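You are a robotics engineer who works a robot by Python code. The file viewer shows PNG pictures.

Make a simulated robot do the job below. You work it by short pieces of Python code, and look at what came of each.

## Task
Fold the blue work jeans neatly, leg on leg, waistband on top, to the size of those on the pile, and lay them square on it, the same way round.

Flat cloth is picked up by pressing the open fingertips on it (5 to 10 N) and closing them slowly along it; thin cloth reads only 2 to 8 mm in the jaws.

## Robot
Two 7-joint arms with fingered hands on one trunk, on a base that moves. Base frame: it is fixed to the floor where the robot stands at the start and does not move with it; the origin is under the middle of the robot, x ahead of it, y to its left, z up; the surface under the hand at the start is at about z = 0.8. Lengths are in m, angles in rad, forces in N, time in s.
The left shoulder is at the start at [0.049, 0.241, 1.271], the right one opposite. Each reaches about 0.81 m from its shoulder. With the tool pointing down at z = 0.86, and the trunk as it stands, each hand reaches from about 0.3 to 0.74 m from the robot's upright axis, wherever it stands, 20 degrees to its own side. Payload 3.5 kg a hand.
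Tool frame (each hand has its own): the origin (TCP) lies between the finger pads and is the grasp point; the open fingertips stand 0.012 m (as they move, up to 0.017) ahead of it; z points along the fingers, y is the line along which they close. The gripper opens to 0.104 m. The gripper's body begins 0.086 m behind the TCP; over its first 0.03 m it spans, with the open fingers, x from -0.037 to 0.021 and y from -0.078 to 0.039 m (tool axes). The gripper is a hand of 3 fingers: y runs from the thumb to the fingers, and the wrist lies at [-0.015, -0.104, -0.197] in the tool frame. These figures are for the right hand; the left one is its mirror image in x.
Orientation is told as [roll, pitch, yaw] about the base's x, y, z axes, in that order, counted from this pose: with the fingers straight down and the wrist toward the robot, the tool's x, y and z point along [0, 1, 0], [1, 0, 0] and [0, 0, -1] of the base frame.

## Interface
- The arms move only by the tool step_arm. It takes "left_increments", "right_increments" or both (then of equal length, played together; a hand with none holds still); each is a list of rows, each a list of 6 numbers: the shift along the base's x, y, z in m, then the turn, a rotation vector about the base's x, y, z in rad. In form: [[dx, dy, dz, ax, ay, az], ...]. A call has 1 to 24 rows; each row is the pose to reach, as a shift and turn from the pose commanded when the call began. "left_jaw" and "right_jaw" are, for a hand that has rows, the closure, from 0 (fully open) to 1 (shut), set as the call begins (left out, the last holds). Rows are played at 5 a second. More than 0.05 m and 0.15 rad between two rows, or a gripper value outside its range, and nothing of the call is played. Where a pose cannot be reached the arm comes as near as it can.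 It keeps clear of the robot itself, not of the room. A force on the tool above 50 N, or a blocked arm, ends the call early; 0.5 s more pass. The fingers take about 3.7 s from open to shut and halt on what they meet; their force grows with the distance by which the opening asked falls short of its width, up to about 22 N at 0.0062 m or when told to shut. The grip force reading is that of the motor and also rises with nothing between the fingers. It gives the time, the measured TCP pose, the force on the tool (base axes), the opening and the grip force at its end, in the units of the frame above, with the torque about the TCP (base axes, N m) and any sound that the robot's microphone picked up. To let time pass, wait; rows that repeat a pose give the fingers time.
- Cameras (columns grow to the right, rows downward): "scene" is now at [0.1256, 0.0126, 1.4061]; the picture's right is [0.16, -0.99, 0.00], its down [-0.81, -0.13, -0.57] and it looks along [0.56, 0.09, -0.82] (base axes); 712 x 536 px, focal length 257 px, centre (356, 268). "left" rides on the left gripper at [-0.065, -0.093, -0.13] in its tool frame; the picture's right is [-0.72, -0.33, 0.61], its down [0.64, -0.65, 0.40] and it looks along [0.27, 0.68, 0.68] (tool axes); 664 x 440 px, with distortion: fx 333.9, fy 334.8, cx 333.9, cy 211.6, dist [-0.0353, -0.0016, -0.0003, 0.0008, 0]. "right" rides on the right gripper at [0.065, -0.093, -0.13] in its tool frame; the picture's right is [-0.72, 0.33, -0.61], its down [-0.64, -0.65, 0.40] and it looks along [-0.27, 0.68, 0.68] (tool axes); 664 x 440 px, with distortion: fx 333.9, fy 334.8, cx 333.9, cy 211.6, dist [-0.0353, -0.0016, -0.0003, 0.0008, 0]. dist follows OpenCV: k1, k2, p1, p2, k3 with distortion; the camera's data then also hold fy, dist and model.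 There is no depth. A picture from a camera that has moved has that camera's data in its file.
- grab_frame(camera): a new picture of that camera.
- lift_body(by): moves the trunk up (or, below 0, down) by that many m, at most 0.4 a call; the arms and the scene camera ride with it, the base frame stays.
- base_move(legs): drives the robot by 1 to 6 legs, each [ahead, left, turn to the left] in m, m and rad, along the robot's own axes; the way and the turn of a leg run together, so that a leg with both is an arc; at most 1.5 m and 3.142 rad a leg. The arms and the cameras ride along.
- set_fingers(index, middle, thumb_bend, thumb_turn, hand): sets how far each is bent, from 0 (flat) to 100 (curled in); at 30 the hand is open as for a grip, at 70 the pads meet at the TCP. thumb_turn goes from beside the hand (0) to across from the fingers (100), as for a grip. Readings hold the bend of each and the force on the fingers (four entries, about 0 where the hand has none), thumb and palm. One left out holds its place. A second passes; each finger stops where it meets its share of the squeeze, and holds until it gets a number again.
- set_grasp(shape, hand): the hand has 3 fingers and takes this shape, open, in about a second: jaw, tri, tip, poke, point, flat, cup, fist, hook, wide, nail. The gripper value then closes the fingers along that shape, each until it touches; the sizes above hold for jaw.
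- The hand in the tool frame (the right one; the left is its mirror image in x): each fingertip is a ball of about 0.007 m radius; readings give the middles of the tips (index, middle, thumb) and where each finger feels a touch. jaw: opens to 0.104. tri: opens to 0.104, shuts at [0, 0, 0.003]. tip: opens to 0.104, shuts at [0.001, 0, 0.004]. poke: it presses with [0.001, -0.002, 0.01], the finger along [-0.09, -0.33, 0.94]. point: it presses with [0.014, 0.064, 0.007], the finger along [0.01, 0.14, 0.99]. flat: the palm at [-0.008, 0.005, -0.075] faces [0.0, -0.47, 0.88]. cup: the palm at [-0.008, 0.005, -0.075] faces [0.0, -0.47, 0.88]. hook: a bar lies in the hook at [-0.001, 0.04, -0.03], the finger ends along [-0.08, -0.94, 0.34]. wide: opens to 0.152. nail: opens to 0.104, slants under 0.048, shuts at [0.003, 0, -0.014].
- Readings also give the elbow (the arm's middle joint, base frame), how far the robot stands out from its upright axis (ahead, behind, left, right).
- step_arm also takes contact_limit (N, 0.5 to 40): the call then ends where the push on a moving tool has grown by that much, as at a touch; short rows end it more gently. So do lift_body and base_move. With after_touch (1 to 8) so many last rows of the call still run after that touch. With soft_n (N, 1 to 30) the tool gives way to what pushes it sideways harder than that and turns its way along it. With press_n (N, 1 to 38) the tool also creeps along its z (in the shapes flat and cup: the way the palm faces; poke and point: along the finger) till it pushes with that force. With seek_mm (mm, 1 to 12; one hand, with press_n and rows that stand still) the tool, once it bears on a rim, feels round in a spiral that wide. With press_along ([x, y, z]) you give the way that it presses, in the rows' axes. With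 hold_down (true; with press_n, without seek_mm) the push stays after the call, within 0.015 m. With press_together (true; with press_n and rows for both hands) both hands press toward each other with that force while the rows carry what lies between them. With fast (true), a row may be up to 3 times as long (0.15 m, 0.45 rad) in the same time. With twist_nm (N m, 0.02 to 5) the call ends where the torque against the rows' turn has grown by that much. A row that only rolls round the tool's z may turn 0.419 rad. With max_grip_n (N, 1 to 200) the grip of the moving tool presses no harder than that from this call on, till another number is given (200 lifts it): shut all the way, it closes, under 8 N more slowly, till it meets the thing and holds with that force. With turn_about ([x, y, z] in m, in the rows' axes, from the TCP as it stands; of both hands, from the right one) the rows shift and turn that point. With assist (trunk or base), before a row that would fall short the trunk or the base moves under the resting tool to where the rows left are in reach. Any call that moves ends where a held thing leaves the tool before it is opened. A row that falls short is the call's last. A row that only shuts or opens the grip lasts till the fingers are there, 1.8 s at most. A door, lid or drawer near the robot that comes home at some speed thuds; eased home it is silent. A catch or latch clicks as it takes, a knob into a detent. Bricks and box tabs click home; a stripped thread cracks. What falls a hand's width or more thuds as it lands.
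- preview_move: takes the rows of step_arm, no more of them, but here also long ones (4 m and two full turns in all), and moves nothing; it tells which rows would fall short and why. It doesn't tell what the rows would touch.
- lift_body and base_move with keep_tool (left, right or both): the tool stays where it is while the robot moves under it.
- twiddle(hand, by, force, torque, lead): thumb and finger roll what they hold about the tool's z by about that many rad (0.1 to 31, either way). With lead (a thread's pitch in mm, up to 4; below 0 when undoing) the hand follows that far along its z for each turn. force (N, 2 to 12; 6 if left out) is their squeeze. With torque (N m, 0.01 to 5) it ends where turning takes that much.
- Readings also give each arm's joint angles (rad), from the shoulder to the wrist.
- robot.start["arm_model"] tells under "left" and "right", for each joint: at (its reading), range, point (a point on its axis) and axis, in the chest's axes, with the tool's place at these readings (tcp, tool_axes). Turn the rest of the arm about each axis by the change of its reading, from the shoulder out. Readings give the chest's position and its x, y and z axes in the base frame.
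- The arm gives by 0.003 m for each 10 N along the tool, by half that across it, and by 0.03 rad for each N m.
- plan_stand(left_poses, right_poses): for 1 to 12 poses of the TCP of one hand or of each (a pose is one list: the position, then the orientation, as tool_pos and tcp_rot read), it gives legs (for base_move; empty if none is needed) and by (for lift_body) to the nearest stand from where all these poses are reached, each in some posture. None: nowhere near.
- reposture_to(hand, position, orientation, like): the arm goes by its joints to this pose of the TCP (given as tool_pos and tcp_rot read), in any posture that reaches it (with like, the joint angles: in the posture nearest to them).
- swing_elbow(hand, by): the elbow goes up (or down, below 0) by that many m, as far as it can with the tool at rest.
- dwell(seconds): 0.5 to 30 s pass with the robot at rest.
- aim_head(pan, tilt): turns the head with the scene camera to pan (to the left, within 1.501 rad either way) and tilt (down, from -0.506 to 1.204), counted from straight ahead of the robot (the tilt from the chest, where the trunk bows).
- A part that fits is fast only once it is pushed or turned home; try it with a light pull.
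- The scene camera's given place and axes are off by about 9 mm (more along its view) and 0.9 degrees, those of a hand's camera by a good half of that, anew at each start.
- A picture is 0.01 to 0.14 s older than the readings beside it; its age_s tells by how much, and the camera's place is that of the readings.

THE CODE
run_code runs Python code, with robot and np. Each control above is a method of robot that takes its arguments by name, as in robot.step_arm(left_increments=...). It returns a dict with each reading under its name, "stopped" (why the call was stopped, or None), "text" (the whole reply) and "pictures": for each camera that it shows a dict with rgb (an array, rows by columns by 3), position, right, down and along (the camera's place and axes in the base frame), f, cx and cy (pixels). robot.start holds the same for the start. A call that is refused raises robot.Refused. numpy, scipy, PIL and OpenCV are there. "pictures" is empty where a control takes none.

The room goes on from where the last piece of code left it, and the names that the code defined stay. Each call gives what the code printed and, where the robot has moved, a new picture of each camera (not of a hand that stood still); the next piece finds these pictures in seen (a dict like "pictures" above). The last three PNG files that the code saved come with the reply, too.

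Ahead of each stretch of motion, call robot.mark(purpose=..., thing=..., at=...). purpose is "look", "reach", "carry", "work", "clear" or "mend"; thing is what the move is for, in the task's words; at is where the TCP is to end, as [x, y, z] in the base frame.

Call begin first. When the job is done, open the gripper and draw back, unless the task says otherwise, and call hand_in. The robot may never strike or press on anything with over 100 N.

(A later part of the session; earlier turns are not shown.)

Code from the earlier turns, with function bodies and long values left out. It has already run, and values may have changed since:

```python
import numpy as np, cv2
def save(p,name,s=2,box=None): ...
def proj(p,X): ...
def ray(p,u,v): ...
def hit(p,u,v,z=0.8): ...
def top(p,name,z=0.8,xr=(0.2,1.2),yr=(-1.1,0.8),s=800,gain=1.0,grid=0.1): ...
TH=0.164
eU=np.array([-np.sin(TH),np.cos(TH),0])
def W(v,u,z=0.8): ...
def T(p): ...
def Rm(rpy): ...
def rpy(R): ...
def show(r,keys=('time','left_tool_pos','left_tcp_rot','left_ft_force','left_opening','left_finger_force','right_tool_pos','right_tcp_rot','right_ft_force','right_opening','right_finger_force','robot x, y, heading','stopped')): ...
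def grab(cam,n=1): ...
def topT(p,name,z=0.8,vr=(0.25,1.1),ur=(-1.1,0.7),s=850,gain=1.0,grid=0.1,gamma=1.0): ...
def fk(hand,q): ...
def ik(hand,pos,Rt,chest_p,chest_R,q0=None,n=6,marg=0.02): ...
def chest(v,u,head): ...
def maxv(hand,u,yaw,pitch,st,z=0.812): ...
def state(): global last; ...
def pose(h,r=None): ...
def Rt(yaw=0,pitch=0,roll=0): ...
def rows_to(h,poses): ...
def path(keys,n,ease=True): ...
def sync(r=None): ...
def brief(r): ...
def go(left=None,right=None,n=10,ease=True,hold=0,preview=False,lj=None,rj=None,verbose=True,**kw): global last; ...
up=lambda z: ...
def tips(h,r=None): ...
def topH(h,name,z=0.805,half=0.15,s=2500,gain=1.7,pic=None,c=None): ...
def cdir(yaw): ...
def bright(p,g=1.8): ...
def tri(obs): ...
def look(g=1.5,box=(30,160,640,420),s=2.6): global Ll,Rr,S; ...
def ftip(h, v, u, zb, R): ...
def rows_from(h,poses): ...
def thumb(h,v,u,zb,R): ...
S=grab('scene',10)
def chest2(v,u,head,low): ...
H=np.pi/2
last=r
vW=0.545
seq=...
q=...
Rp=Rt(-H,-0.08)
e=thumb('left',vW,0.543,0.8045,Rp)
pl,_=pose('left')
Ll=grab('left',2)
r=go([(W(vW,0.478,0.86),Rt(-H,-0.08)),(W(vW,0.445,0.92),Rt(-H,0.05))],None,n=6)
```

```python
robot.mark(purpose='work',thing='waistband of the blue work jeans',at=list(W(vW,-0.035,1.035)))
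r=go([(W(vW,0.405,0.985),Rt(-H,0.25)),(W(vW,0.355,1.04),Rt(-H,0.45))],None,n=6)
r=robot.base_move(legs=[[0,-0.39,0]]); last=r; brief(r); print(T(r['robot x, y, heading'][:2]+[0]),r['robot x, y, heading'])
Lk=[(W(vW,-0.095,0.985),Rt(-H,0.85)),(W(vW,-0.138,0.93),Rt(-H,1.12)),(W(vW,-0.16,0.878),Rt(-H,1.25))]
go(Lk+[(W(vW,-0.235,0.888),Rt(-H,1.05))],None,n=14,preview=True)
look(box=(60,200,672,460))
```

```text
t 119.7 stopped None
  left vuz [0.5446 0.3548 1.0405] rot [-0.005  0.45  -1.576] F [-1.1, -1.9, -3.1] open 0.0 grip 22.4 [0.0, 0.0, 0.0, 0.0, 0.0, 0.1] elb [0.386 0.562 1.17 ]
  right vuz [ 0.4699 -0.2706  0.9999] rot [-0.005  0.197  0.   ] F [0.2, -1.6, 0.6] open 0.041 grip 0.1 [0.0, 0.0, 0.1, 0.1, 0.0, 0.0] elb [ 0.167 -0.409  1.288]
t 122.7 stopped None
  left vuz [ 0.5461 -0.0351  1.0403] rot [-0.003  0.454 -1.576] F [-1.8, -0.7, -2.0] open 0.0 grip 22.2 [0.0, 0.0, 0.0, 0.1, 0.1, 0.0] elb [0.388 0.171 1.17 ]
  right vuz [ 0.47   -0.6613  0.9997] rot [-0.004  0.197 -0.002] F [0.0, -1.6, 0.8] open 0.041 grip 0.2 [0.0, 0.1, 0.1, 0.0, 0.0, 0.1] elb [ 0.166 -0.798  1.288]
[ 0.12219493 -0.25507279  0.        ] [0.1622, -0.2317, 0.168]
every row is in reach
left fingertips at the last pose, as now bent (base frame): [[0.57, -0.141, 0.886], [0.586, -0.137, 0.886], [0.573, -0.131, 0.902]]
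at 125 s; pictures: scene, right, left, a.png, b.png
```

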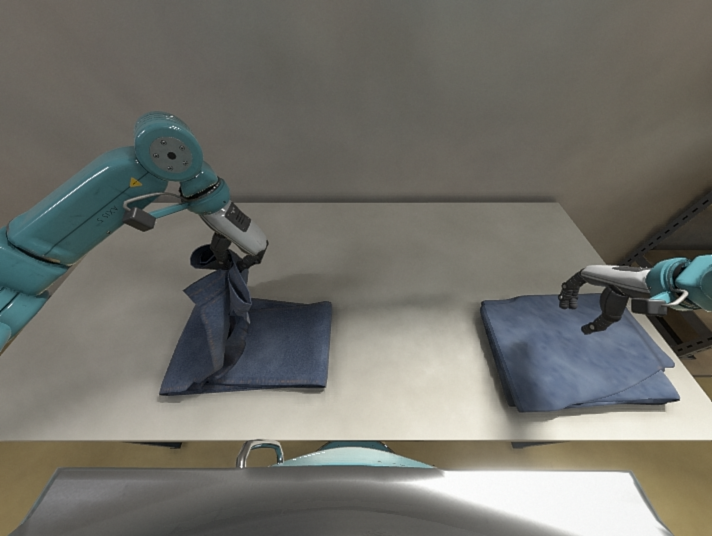

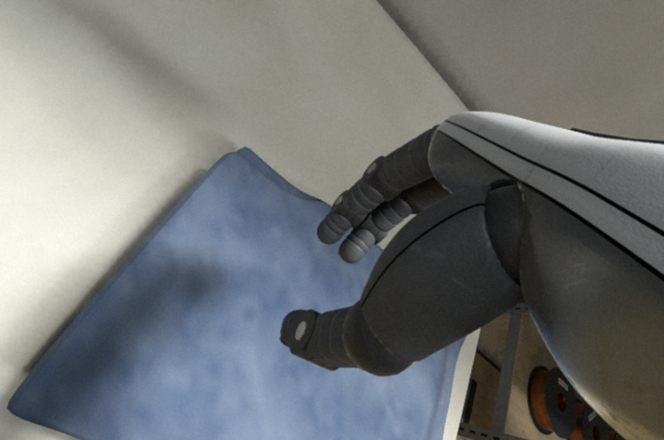

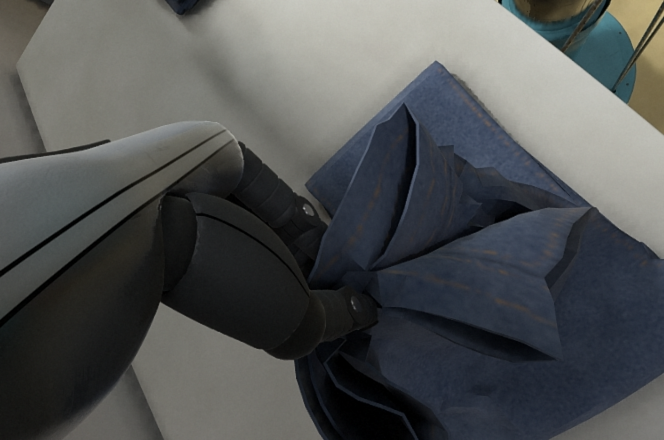

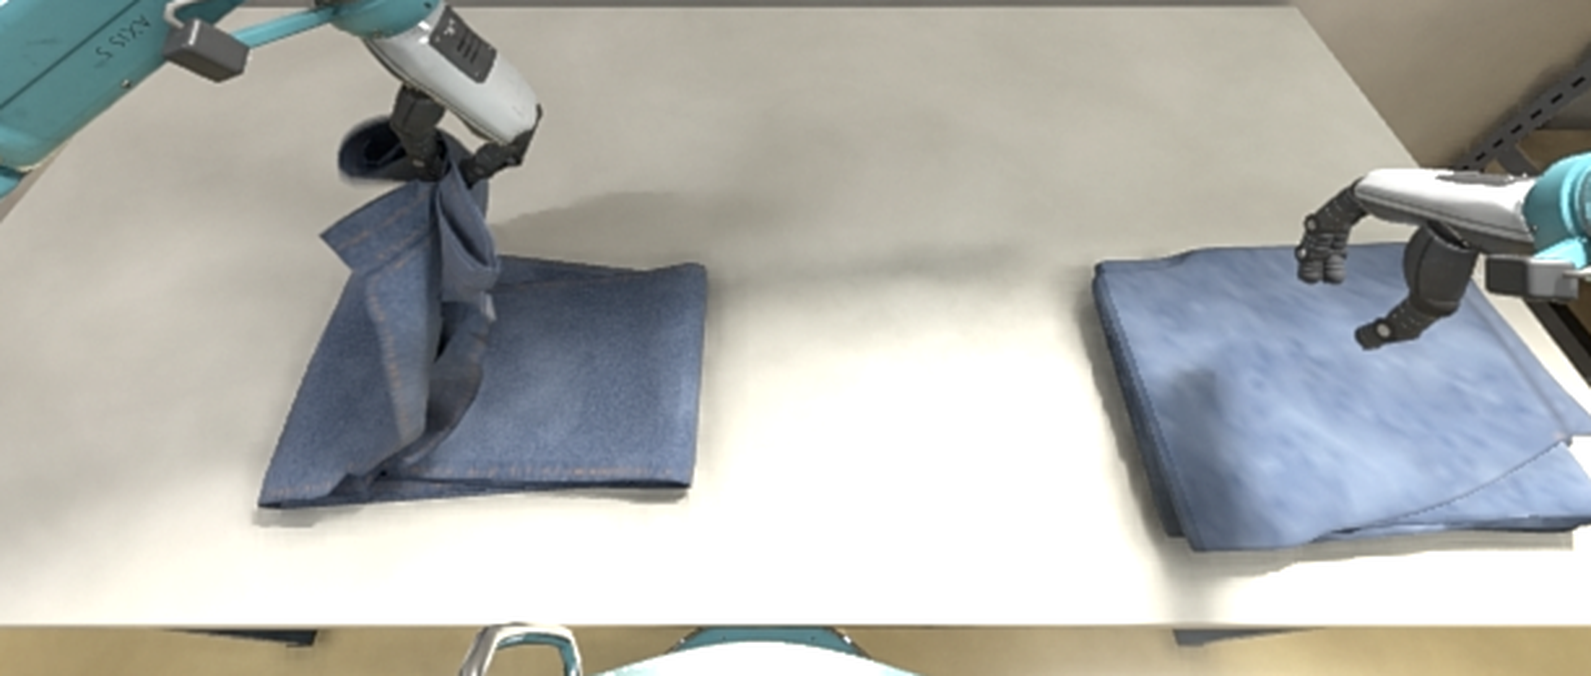

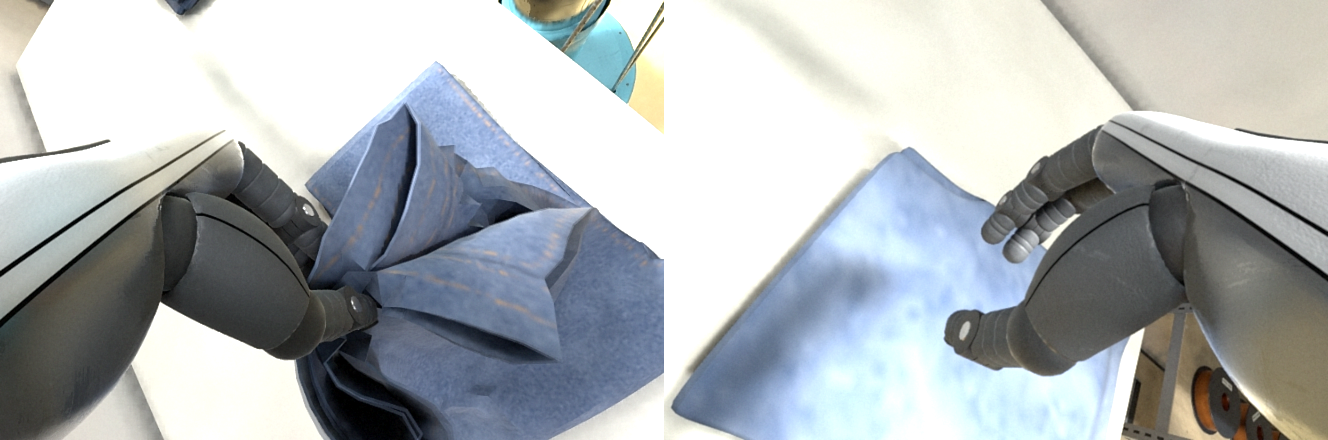

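```python
S6=grab('scene',10); R6=grab('right',5)
save(bright(S6,1.3),'a.png',6,(465,280,705,430))
topT(S6,'b.png',gain=1.3,z=0.842,s=2400,ur=(-1.03,-0.5),vr=(0.3,0.7),grid=0.05);
topT(R6,'c.png',gain=1.2,z=0.842,s=2400,ur=(-1.03,-0.5),vr=(0.3,0.7),grid=0.05);
```

```text
at 125 s; pictures: a.png, b.png, c.png
```

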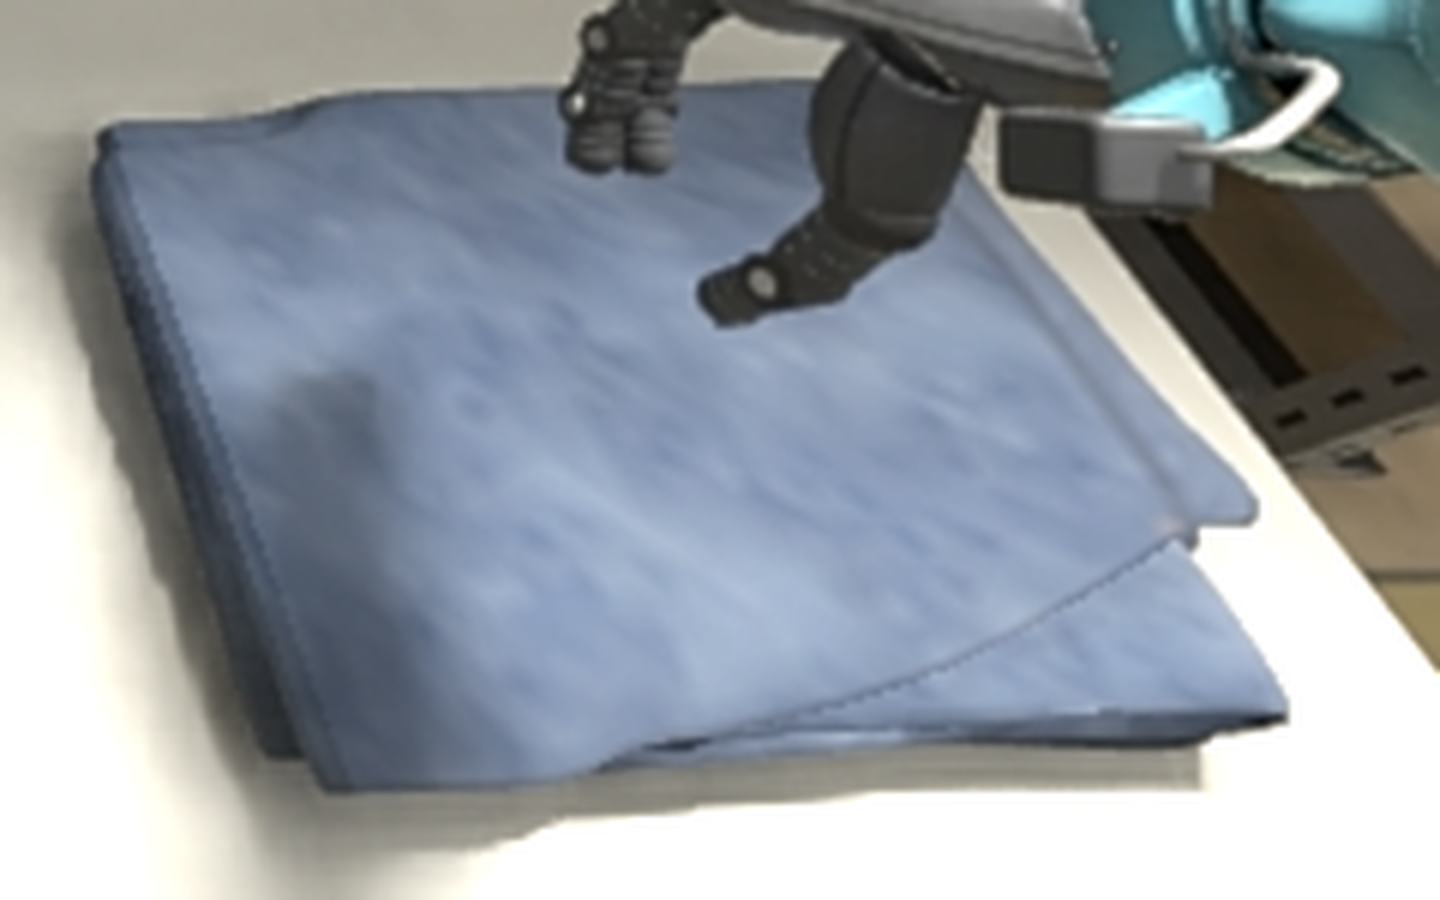

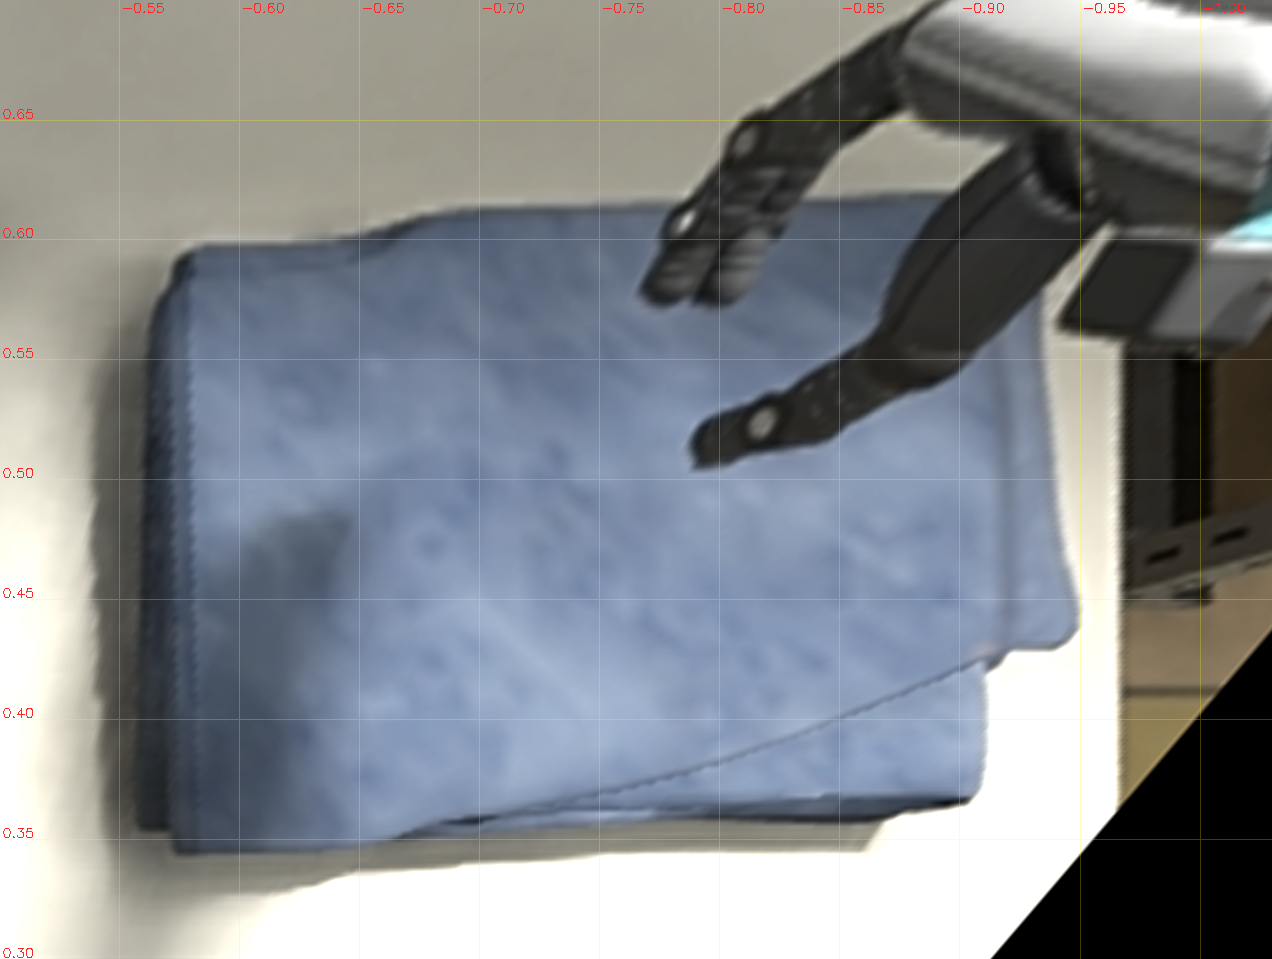

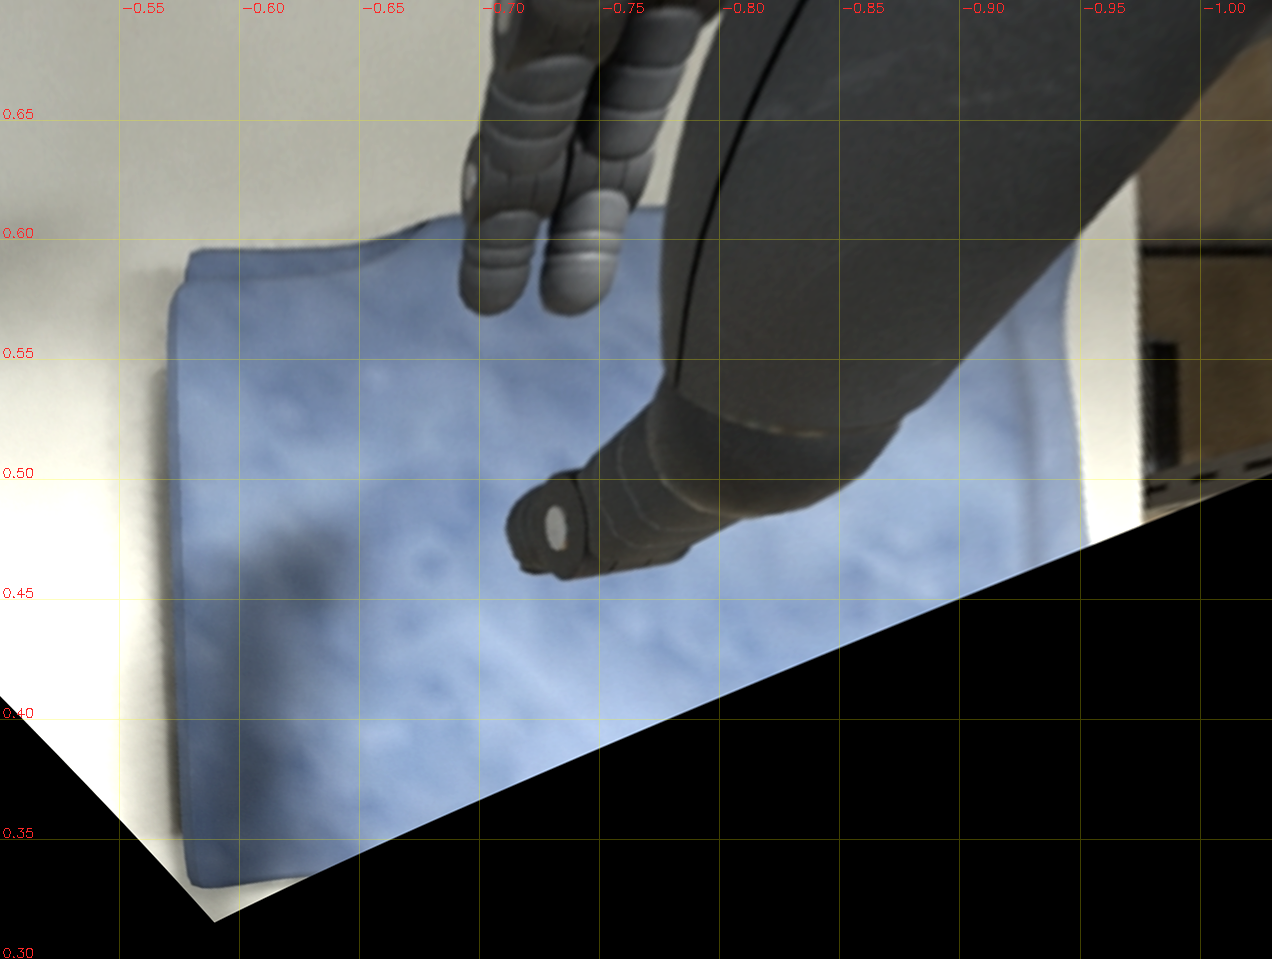

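```python
robot.mark(purpose='work',thing='waistband of the blue work jeans',at=list(Lk[-1][0]))
r=go(Lk,None,n=13)
look(box=(60,200,672,460))
topT(S,'c.png',gain=1.5,z=0.815,s=2000,ur=(-0.35,0.3),vr=(0.3,0.75),grid=0.05);
```

```text
t 128.2 stopped None
  left vuz [ 0.5452 -0.1593  0.878 ] rot [-0.     1.246 -1.569] F [-2.5, -2.5, -1.0] open 0.0 grip 21.5 [0.0, 0.0, 0.0, 0.0, 0.0, 0.0] elb [ 0.429 -0.082  1.129]
  right vuz [ 0.4701 -0.6609  0.9999] rot [-0.005  0.197 -0.002] F [0.4, -1.3, 0.5] open 0.041 grip 0.0 [0.1, 0.0, 0.0, 0.0, 0.0, 0.0] elb [ 0.166 -0.799  1.288]
at 128 s; pictures: scene, left, a.png, b.png, c.png
```

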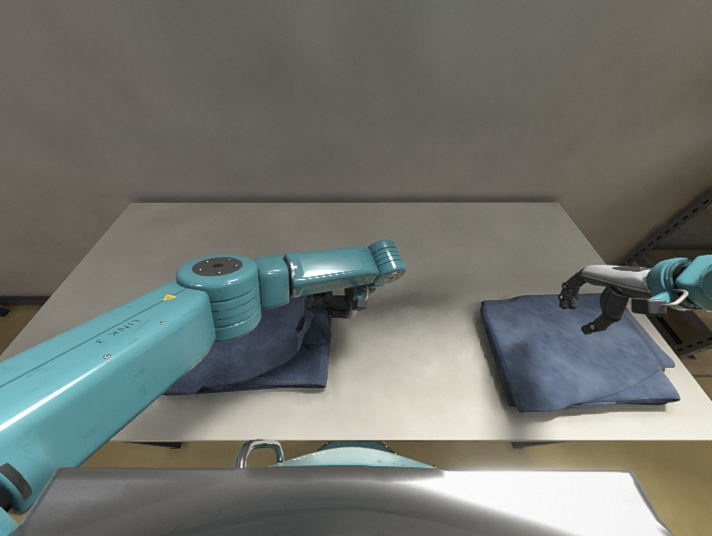

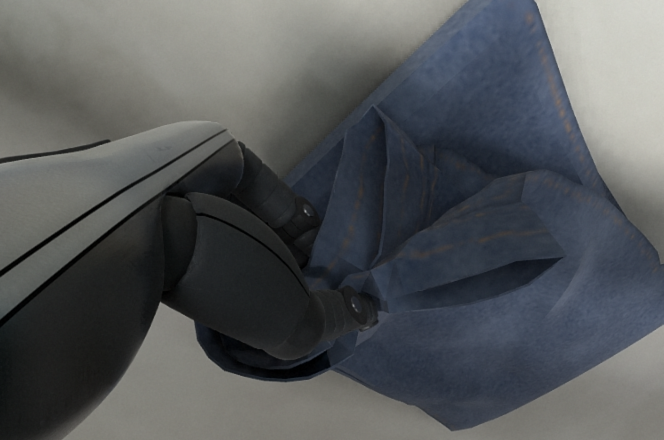

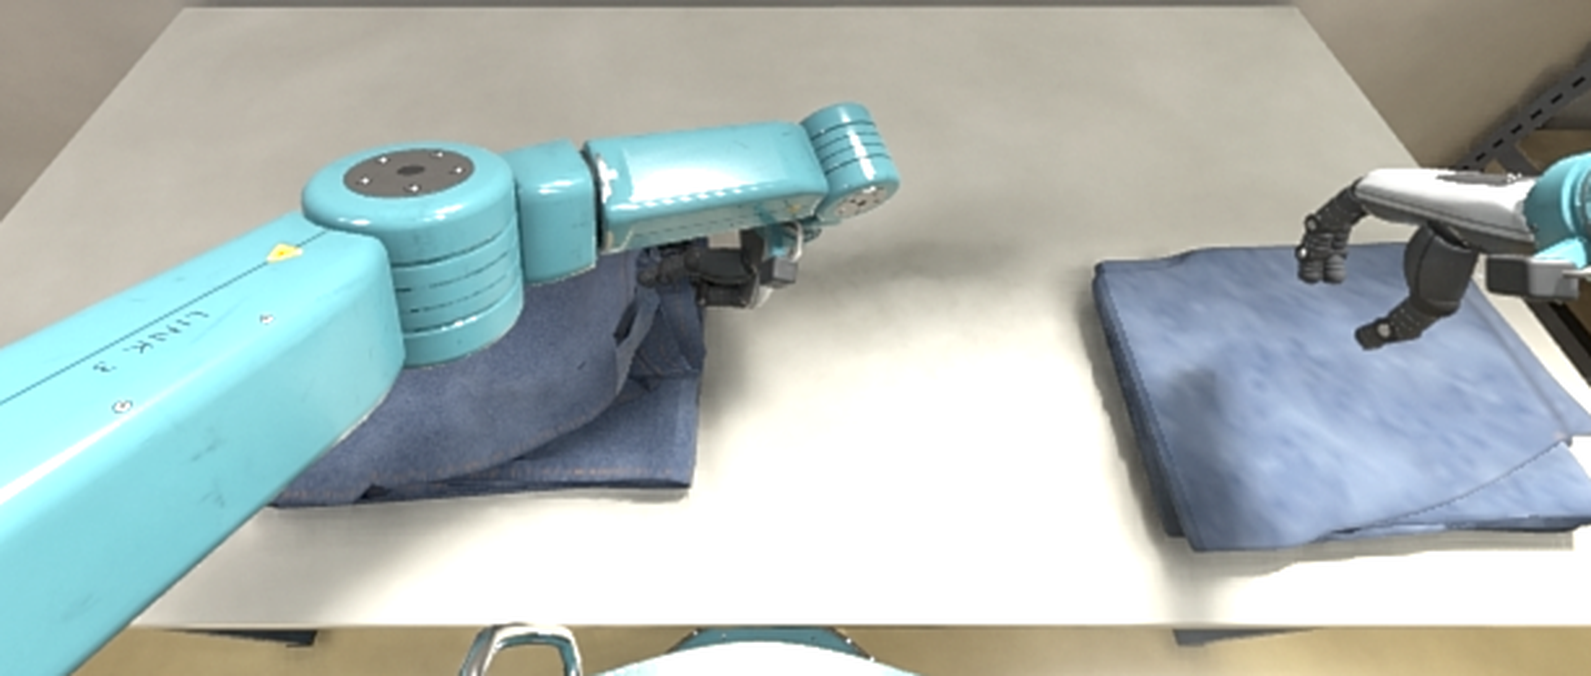

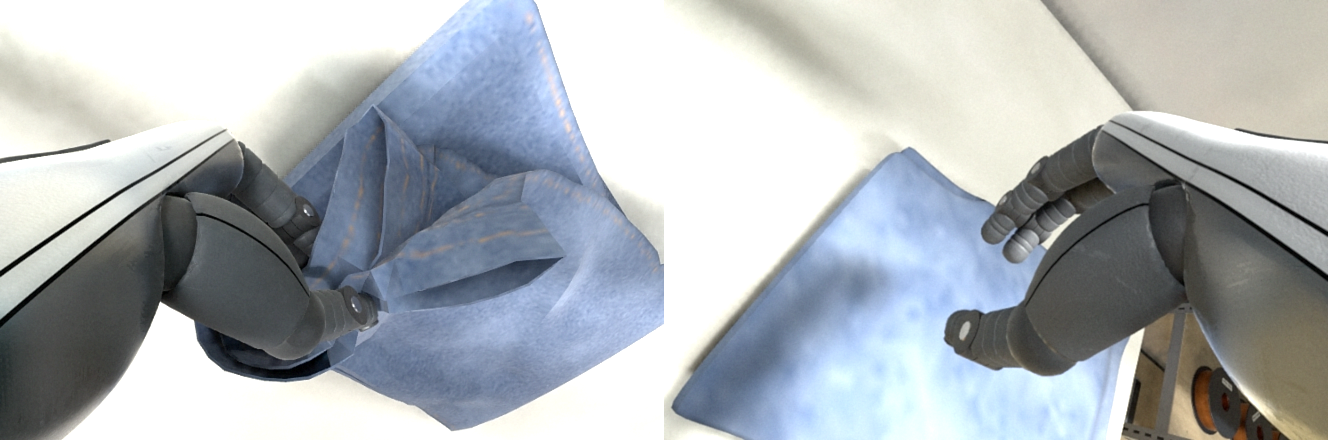

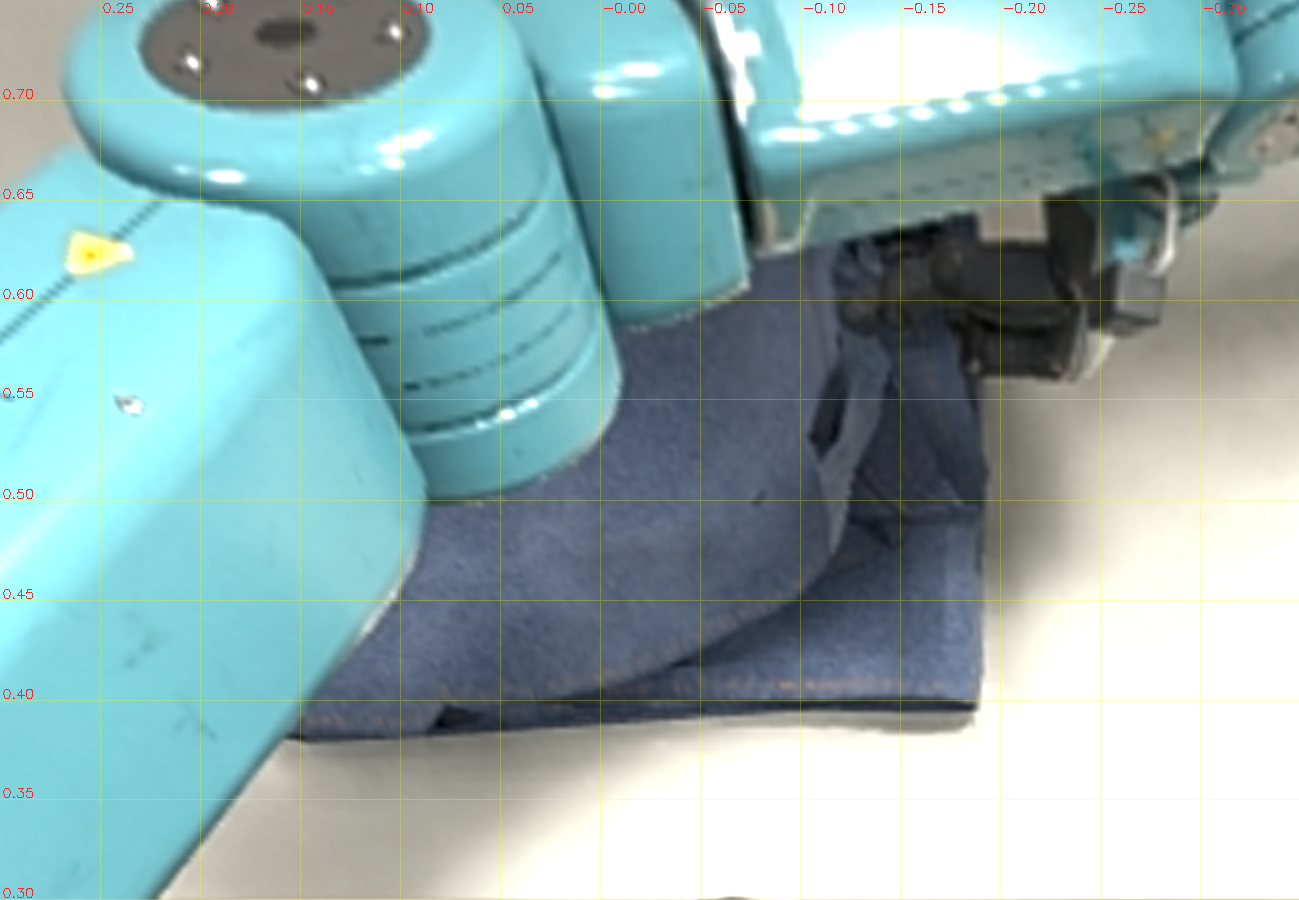

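```python
Ll=grab('left',4)
topT(Ll,'c.png',gain=2.0,z=0.82,s=2000,ur=(-0.3,0.3),vr=(0.3,0.75),grid=0.05);
for uv in((452,430),(560,380),(660,324),(535,2),(290,180)): print(np.round(T(hit(Ll,*uv,z=0.82)),3))
```

```text
[0.646 0.152 0.82 ]
[0.516 0.175 0.82 ]
[0.402 0.183 0.82 ]
[ 0.381 -0.173  0.82 ]
[ 0.543 -0.196  0.82 ]
at 128 s; pictures: c.png
```

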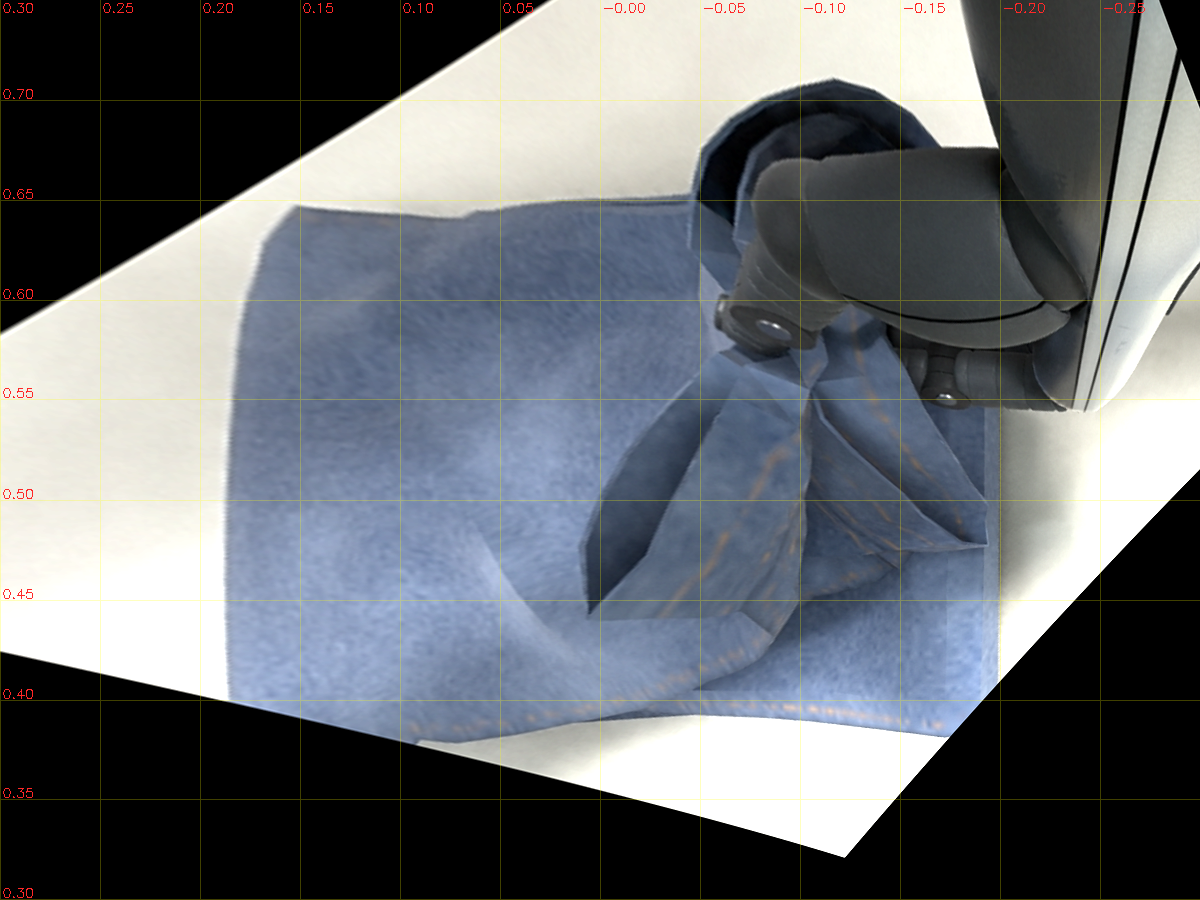

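```python
brief(last)
look(box=(60,200,672,460))
print(np.round(T(Ll['position']),3))
for z in (0.82,0.83,0.84): print(z,[np.round(T(hit(Ll,*uv,z=z))[:2],3) for uv in((452,430),(560,380),(660,324))])
print(np.round(T(hit(S,163,394,z=0.81)),3),np.round(T(hit(S6,160,394,z=0.81)),3))
```

```text
t 128.2 stopped None
  left vuz [ 0.5452 -0.1593  0.878 ] rot [-0.     1.246 -1.569] F [-2.5, -2.5, -1.0] open 0.0 grip 21.5 [0.0, 0.0, 0.0, 0.0, 0.0, 0.0] elb [ 0.429 -0.082  1.129]
  right vuz [ 0.4701 -0.6609  0.9999] rot [-0.005  0.197 -0.002] F [0.4, -1.3, 0.5] open 0.041 grip 0.0 [0.1, 0.0, 0.0, 0.0, 0.0, 0.0] elb [ 0.166 -0.799  1.288]
[ 0.482 -0.253  1.008]
0.82 [array([0.646, 0.152]), array([0.516, 0.175]), array([0.402, 0.183])]
0.83 [array([0.637, 0.13 ]), array([0.514, 0.152]), array([0.406, 0.159])]
0.84 [array([0.628, 0.109]), array([0.512, 0.13 ]), array([0.411, 0.136])]
[0.382 0.159 0.81 ] [0.382 0.165 0.81 ]
at 128 s; pictures: a.png, b.png
```

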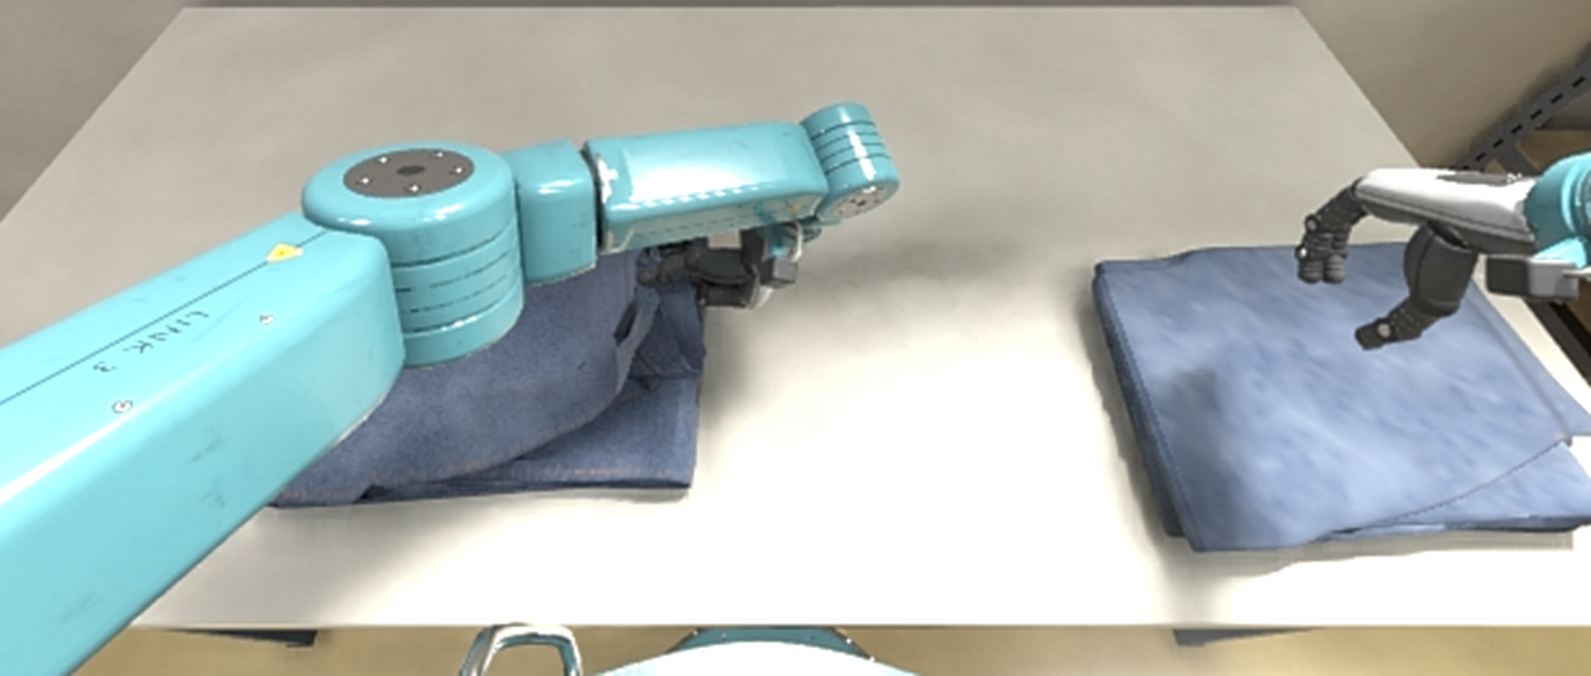

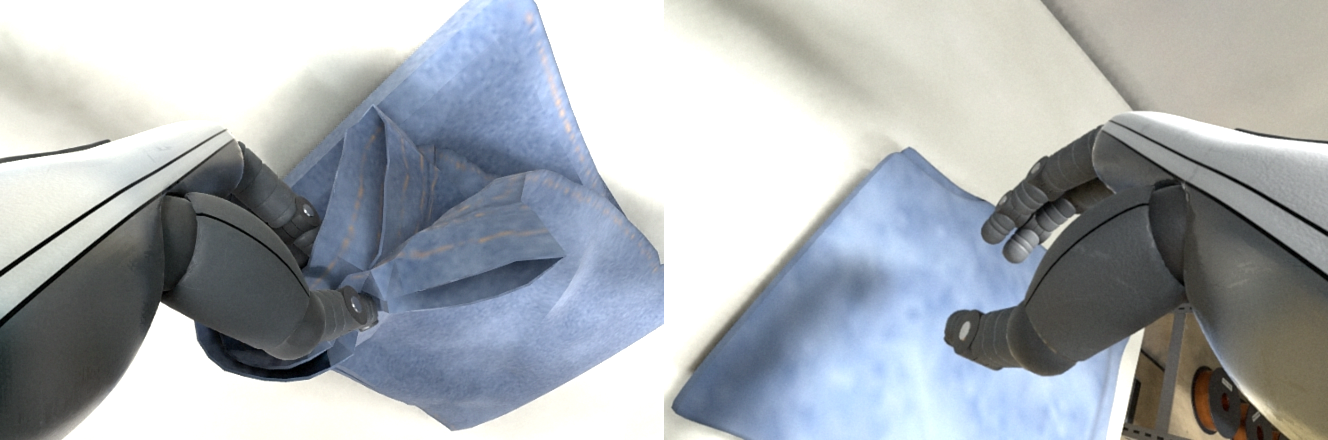

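```python
robot.mark(purpose='work',thing='waistband of the blue work jeans',at=list(W(vW,-0.172,0.868)))
r=go([(W(vW,-0.172,0.868),Rt(-H,1.25))],None,n=3)
robot.mark(purpose='clear',thing='waistband of the blue work jeans',at=list(W(vW,-0.245,0.878)))
Lk=[(W(vW,-0.183,0.873),Rt(-H,1.22)),(W(vW,-0.245,0.878),Rt(-H,1.0))]
go(Lk,None,n=9,preview=True)
r=go(Lk,None,n=9,lj=0.62)
look(box=(60,200,672,460))
```

```text
t 129.6 stopped None
  left vuz [ 0.5446 -0.1725  0.8676] rot [-0.004  1.255 -1.572] F [-3.5, -1.9, -1.5] open 0.0 grip 22.1 [0.0, 0.0, 0.0, 0.1, 0.0, 0.0] elb [ 0.421 -0.105  1.126]
  right vuz [ 0.4701 -0.661   0.9999] rot [-0.005  0.197 -0.002] F [0.4, -1.3, 0.8] open 0.041 grip 0.0 [0.1, 0.0, 0.0, 0.0, 0.0, 0.1] elb [ 0.166 -0.799  1.288]
every row is in reach
left fingertips at the last pose, as now bent (base frame): [[0.571, -0.15, 0.878], [0.588, -0.147, 0.876], [0.575, -0.141, 0.892]]
t 132.3 stopped None
  left vuz [ 0.5454 -0.2452  0.8784] rot [-0.002  1.    -1.571] F [-2.8, -2.0, -0.2] open 0.0408 grip 0.1 [0.1, 0.0, 0.0, 0.0, 0.1, 0.1] elb [ 0.422 -0.121  1.14 ]
  right vuz [ 0.4701 -0.6611  0.9999] rot [-0.005  0.197 -0.002] F [0.2, -1.2, 0.8] open 0.041 grip 0.0 [0.1, 0.1, 0.0, 0.0, 0.0, 0.0] elb [ 0.166 -0.799  1.288]
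at 132 s; pictures: scene, left, a.png, b.png
```

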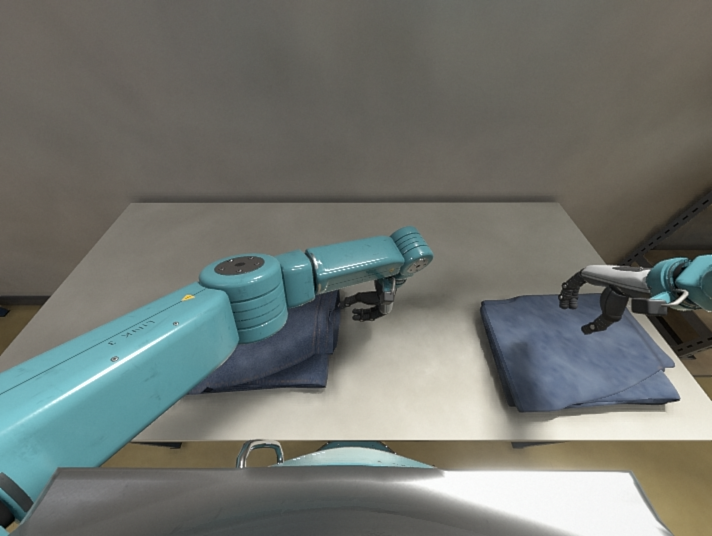

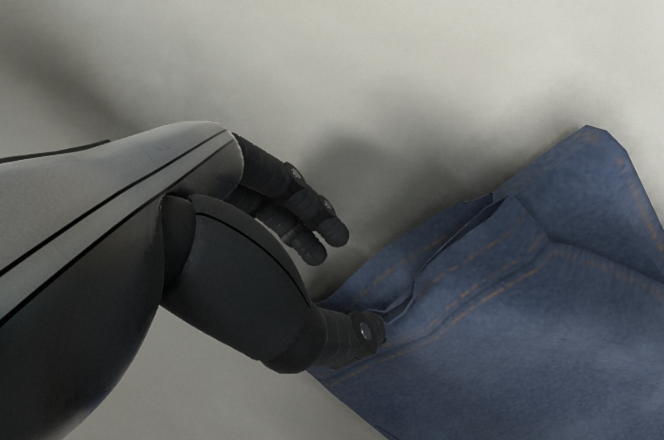

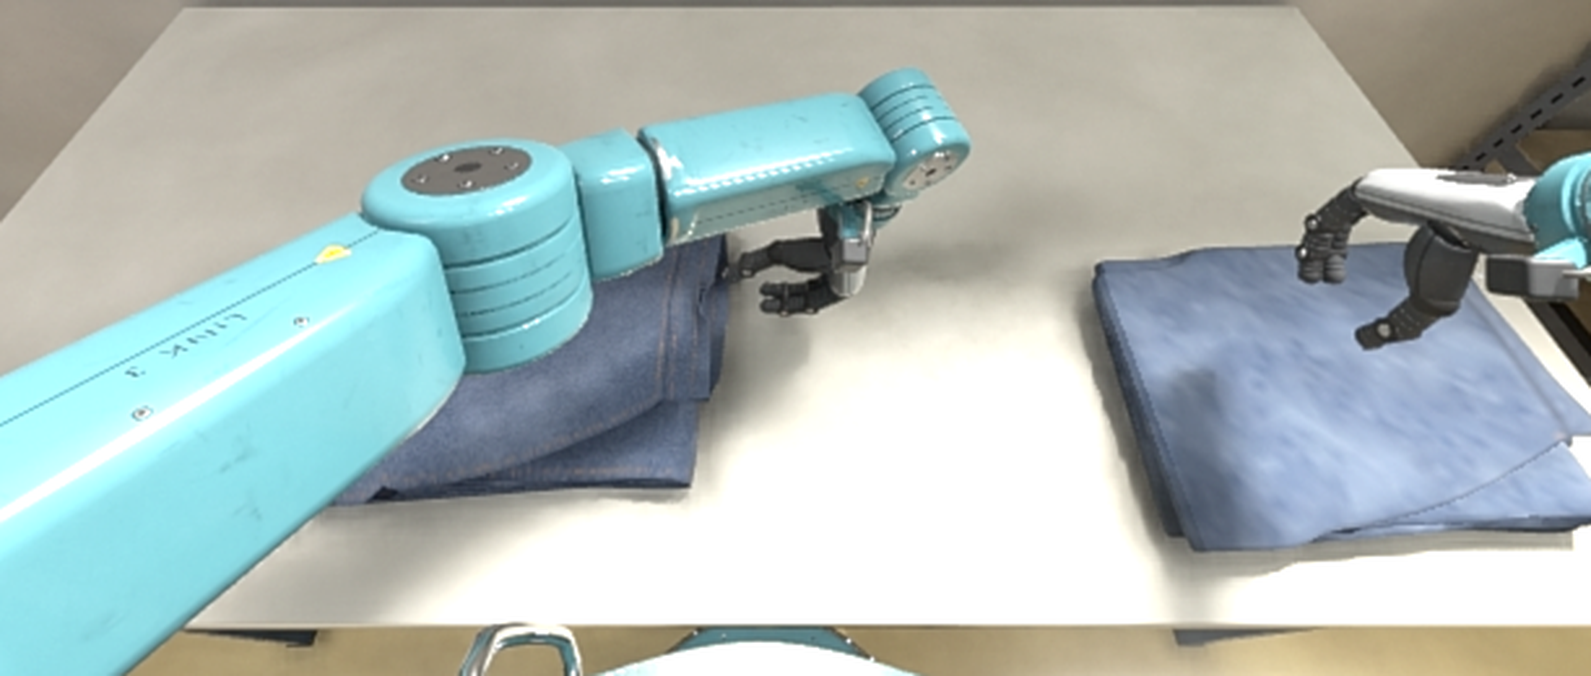

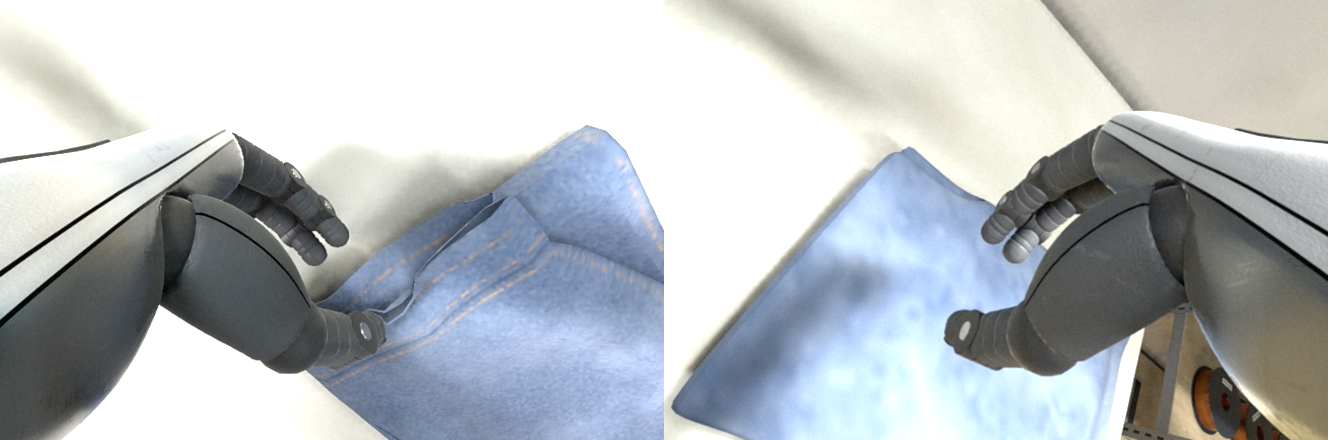

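```python
PA=0.75
Lk=[(W(0.54,-0.235,0.94),Rt(-1.35,0.85)),(W(0.51,-0.04,1.0),Rt(-0.3,0.6)),(W(0.505,0.15,0.95),Rt(0.9,0.7)),(W(0.505,0.185,0.87),Rt(H,PA))]
Rk=[(W(0.49,-0.50,0.99),Rt(-0.6,0.45)),(W(0.515,-0.33,0.93),Rt(-1.25,0.68)),(W(0.525,-0.26,0.87),Rt(-H,PA))]
go(Lk+[(W(0.505,0.15,0.83),Rt(H,PA))],Rk+[(W(0.525,-0.19,0.83),Rt(-H,PA))],n=24,preview=True)
for h,ks,pl in(('left',Lk+[(W(0.505,0.15,0.83),Rt(H,PA)),(W(0.505,0.15,0.95),Rt(H,PA+0.2))],[(W(0.47,-0.575,0.95),Rt(H,PA+0.2)),(W(0.47,-0.575,0.875),Rt(H,PA+0.2))]),('right',Rk+[(W(0.525,-0.19,0.83),Rt(-H,PA)),(W(0.525,-0.19,0.95),Rt(-H,PA+0.2))],[(W(0.49,-0.915,0.95),Rt(-H,PA+0.2)),(W(0.49,-0.915,0.875),Rt(-H,PA+0.2)),(W(0.49,-0.99,0.88),Rt(-H,PA+0.2))])):
    q=np.array(last[h+'_joint angles']); print(h,q)
    for st,kk in(((0.122,-0.255),ks),((0.087,-0.66),pl)):
        cp,cR=chest2(st[0],st[1],TH,0)
        for p,R in kk:
            e,q=ik(h,p,R,cp,cR,q0=q,n=1,marg=0.03); print('  ',round(e,4),np.round(q,2),np.round(T(cR@fk(h,q)[2][3]+cp),2))
print('shelf foot',np.round(T(hit(S,678,355,z=0.0)),2),np.round(T(hit(S,678,355,z=0.1)),2))
save(bright(S,1.8),'a.png',5,(560,150,712,470))
```

```text
left hand would fall short: row 5, 6, 7, 8, 9, 10, 11, 12, 13, 14, 15, 16, 17, 18, 19, 20, 21, 22, 23, 24 (row 5: joint 6, 7 at its end (1 is at the shoulder); short by 0.006 m and 0.035 rad; another posture of the arm reaches the last pose; with assist the robot looks for a place from which the rows are in reach)
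left fingertips at the last pose, as now bent (base frame): [[0.477, 0.249, 0.809], [0.46, 0.246, 0.809], [0.477, 0.209, 0.847]]
right fingertips at the last pose, as now bent (base frame): [[0.558, -0.117, 0.809], [0.541, -0.12, 0.809], [0.545, -0.079, 0.847]]
left [ 1.173 -0.264 -1.548  0.831 -2.164  1.695  2.709]
   0.0 [ 1.17 -0.07 -1.29  1.19 -2.17  1.86  2.95] [ 0.44 -0.06  1.14]
   0.0895 [ 0.34  0.16 -0.06  2.11 -2.83  1.98  2.97] [0.27 0.03 0.99]
   0.1262 [ 0.38  0.15  0.86  1.8  -2.83  1.98  2.97] [0.28 0.05 0.99]
   0.1671 [ 0.48 -0.17  1.48  1.82 -2.83  1.68  2.97] [ 0.29 -0.04  0.99]
   0.1593 [ 0.47 -0.31  1.52  1.82 -2.83  1.53  2.97] [ 0.28 -0.08  1.  ]
   0.1929 [ 0.57 -0.21  1.54  2.02 -2.83  1.98  2.97] [ 0.31 -0.05  1.01]
   0.269 [ 0.55 -0.37  1.31  1.49 -2.83  1.98  2.97] [ 0.27 -0.5   1.01]
   0.2372 [ 0.51 -0.37  1.37  1.22 -2.83  1.69  2.97] [ 0.26 -0.5   1.01]
right [ 0.984  1.709 -1.175  2.257  1.166 -0.953  0.71 ]
   0.0 [ 1.17  1.06 -1.23  2.22  1.14 -1.67  1.7 ] [ 0.33 -0.75  1.2 ]
   0.0 [ 1.03  0.54 -1.23  1.91  1.09 -1.7   2.48] [ 0.4  -0.63  1.12]
   0.0 [ 0.87  0.33 -1.21  1.71  0.89 -1.6   2.76] [ 0.39 -0.57  1.07]
   0.0 [ 0.93  0.12 -1.38  1.43  0.88 -1.44  2.81] [ 0.4  -0.5   1.07]
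   0.0 [ 0.98  0.25 -1.18  1.76  1.03 -1.54  2.87] [ 0.41 -0.55  1.09]
   0.0 [ 0.66  1.11 -0.76  1.93  1.42 -1.41  2.2 ] [ 0.24 -1.16  1.16]
   0.0 [ 0.57  1.03 -0.83  1.79  1.31 -1.27  2.11] [ 0.23 -1.15  1.13]
   0.0 [ 0.51  1.14 -0.74  1.67  1.44 -1.26  1.88] [ 0.21 -1.17  1.15]
shelf foot [ 0.76 -2.03  0.  ] [ 0.72 -1.9   0.1 ]
at 132 s; pictures: scene, a.png
```

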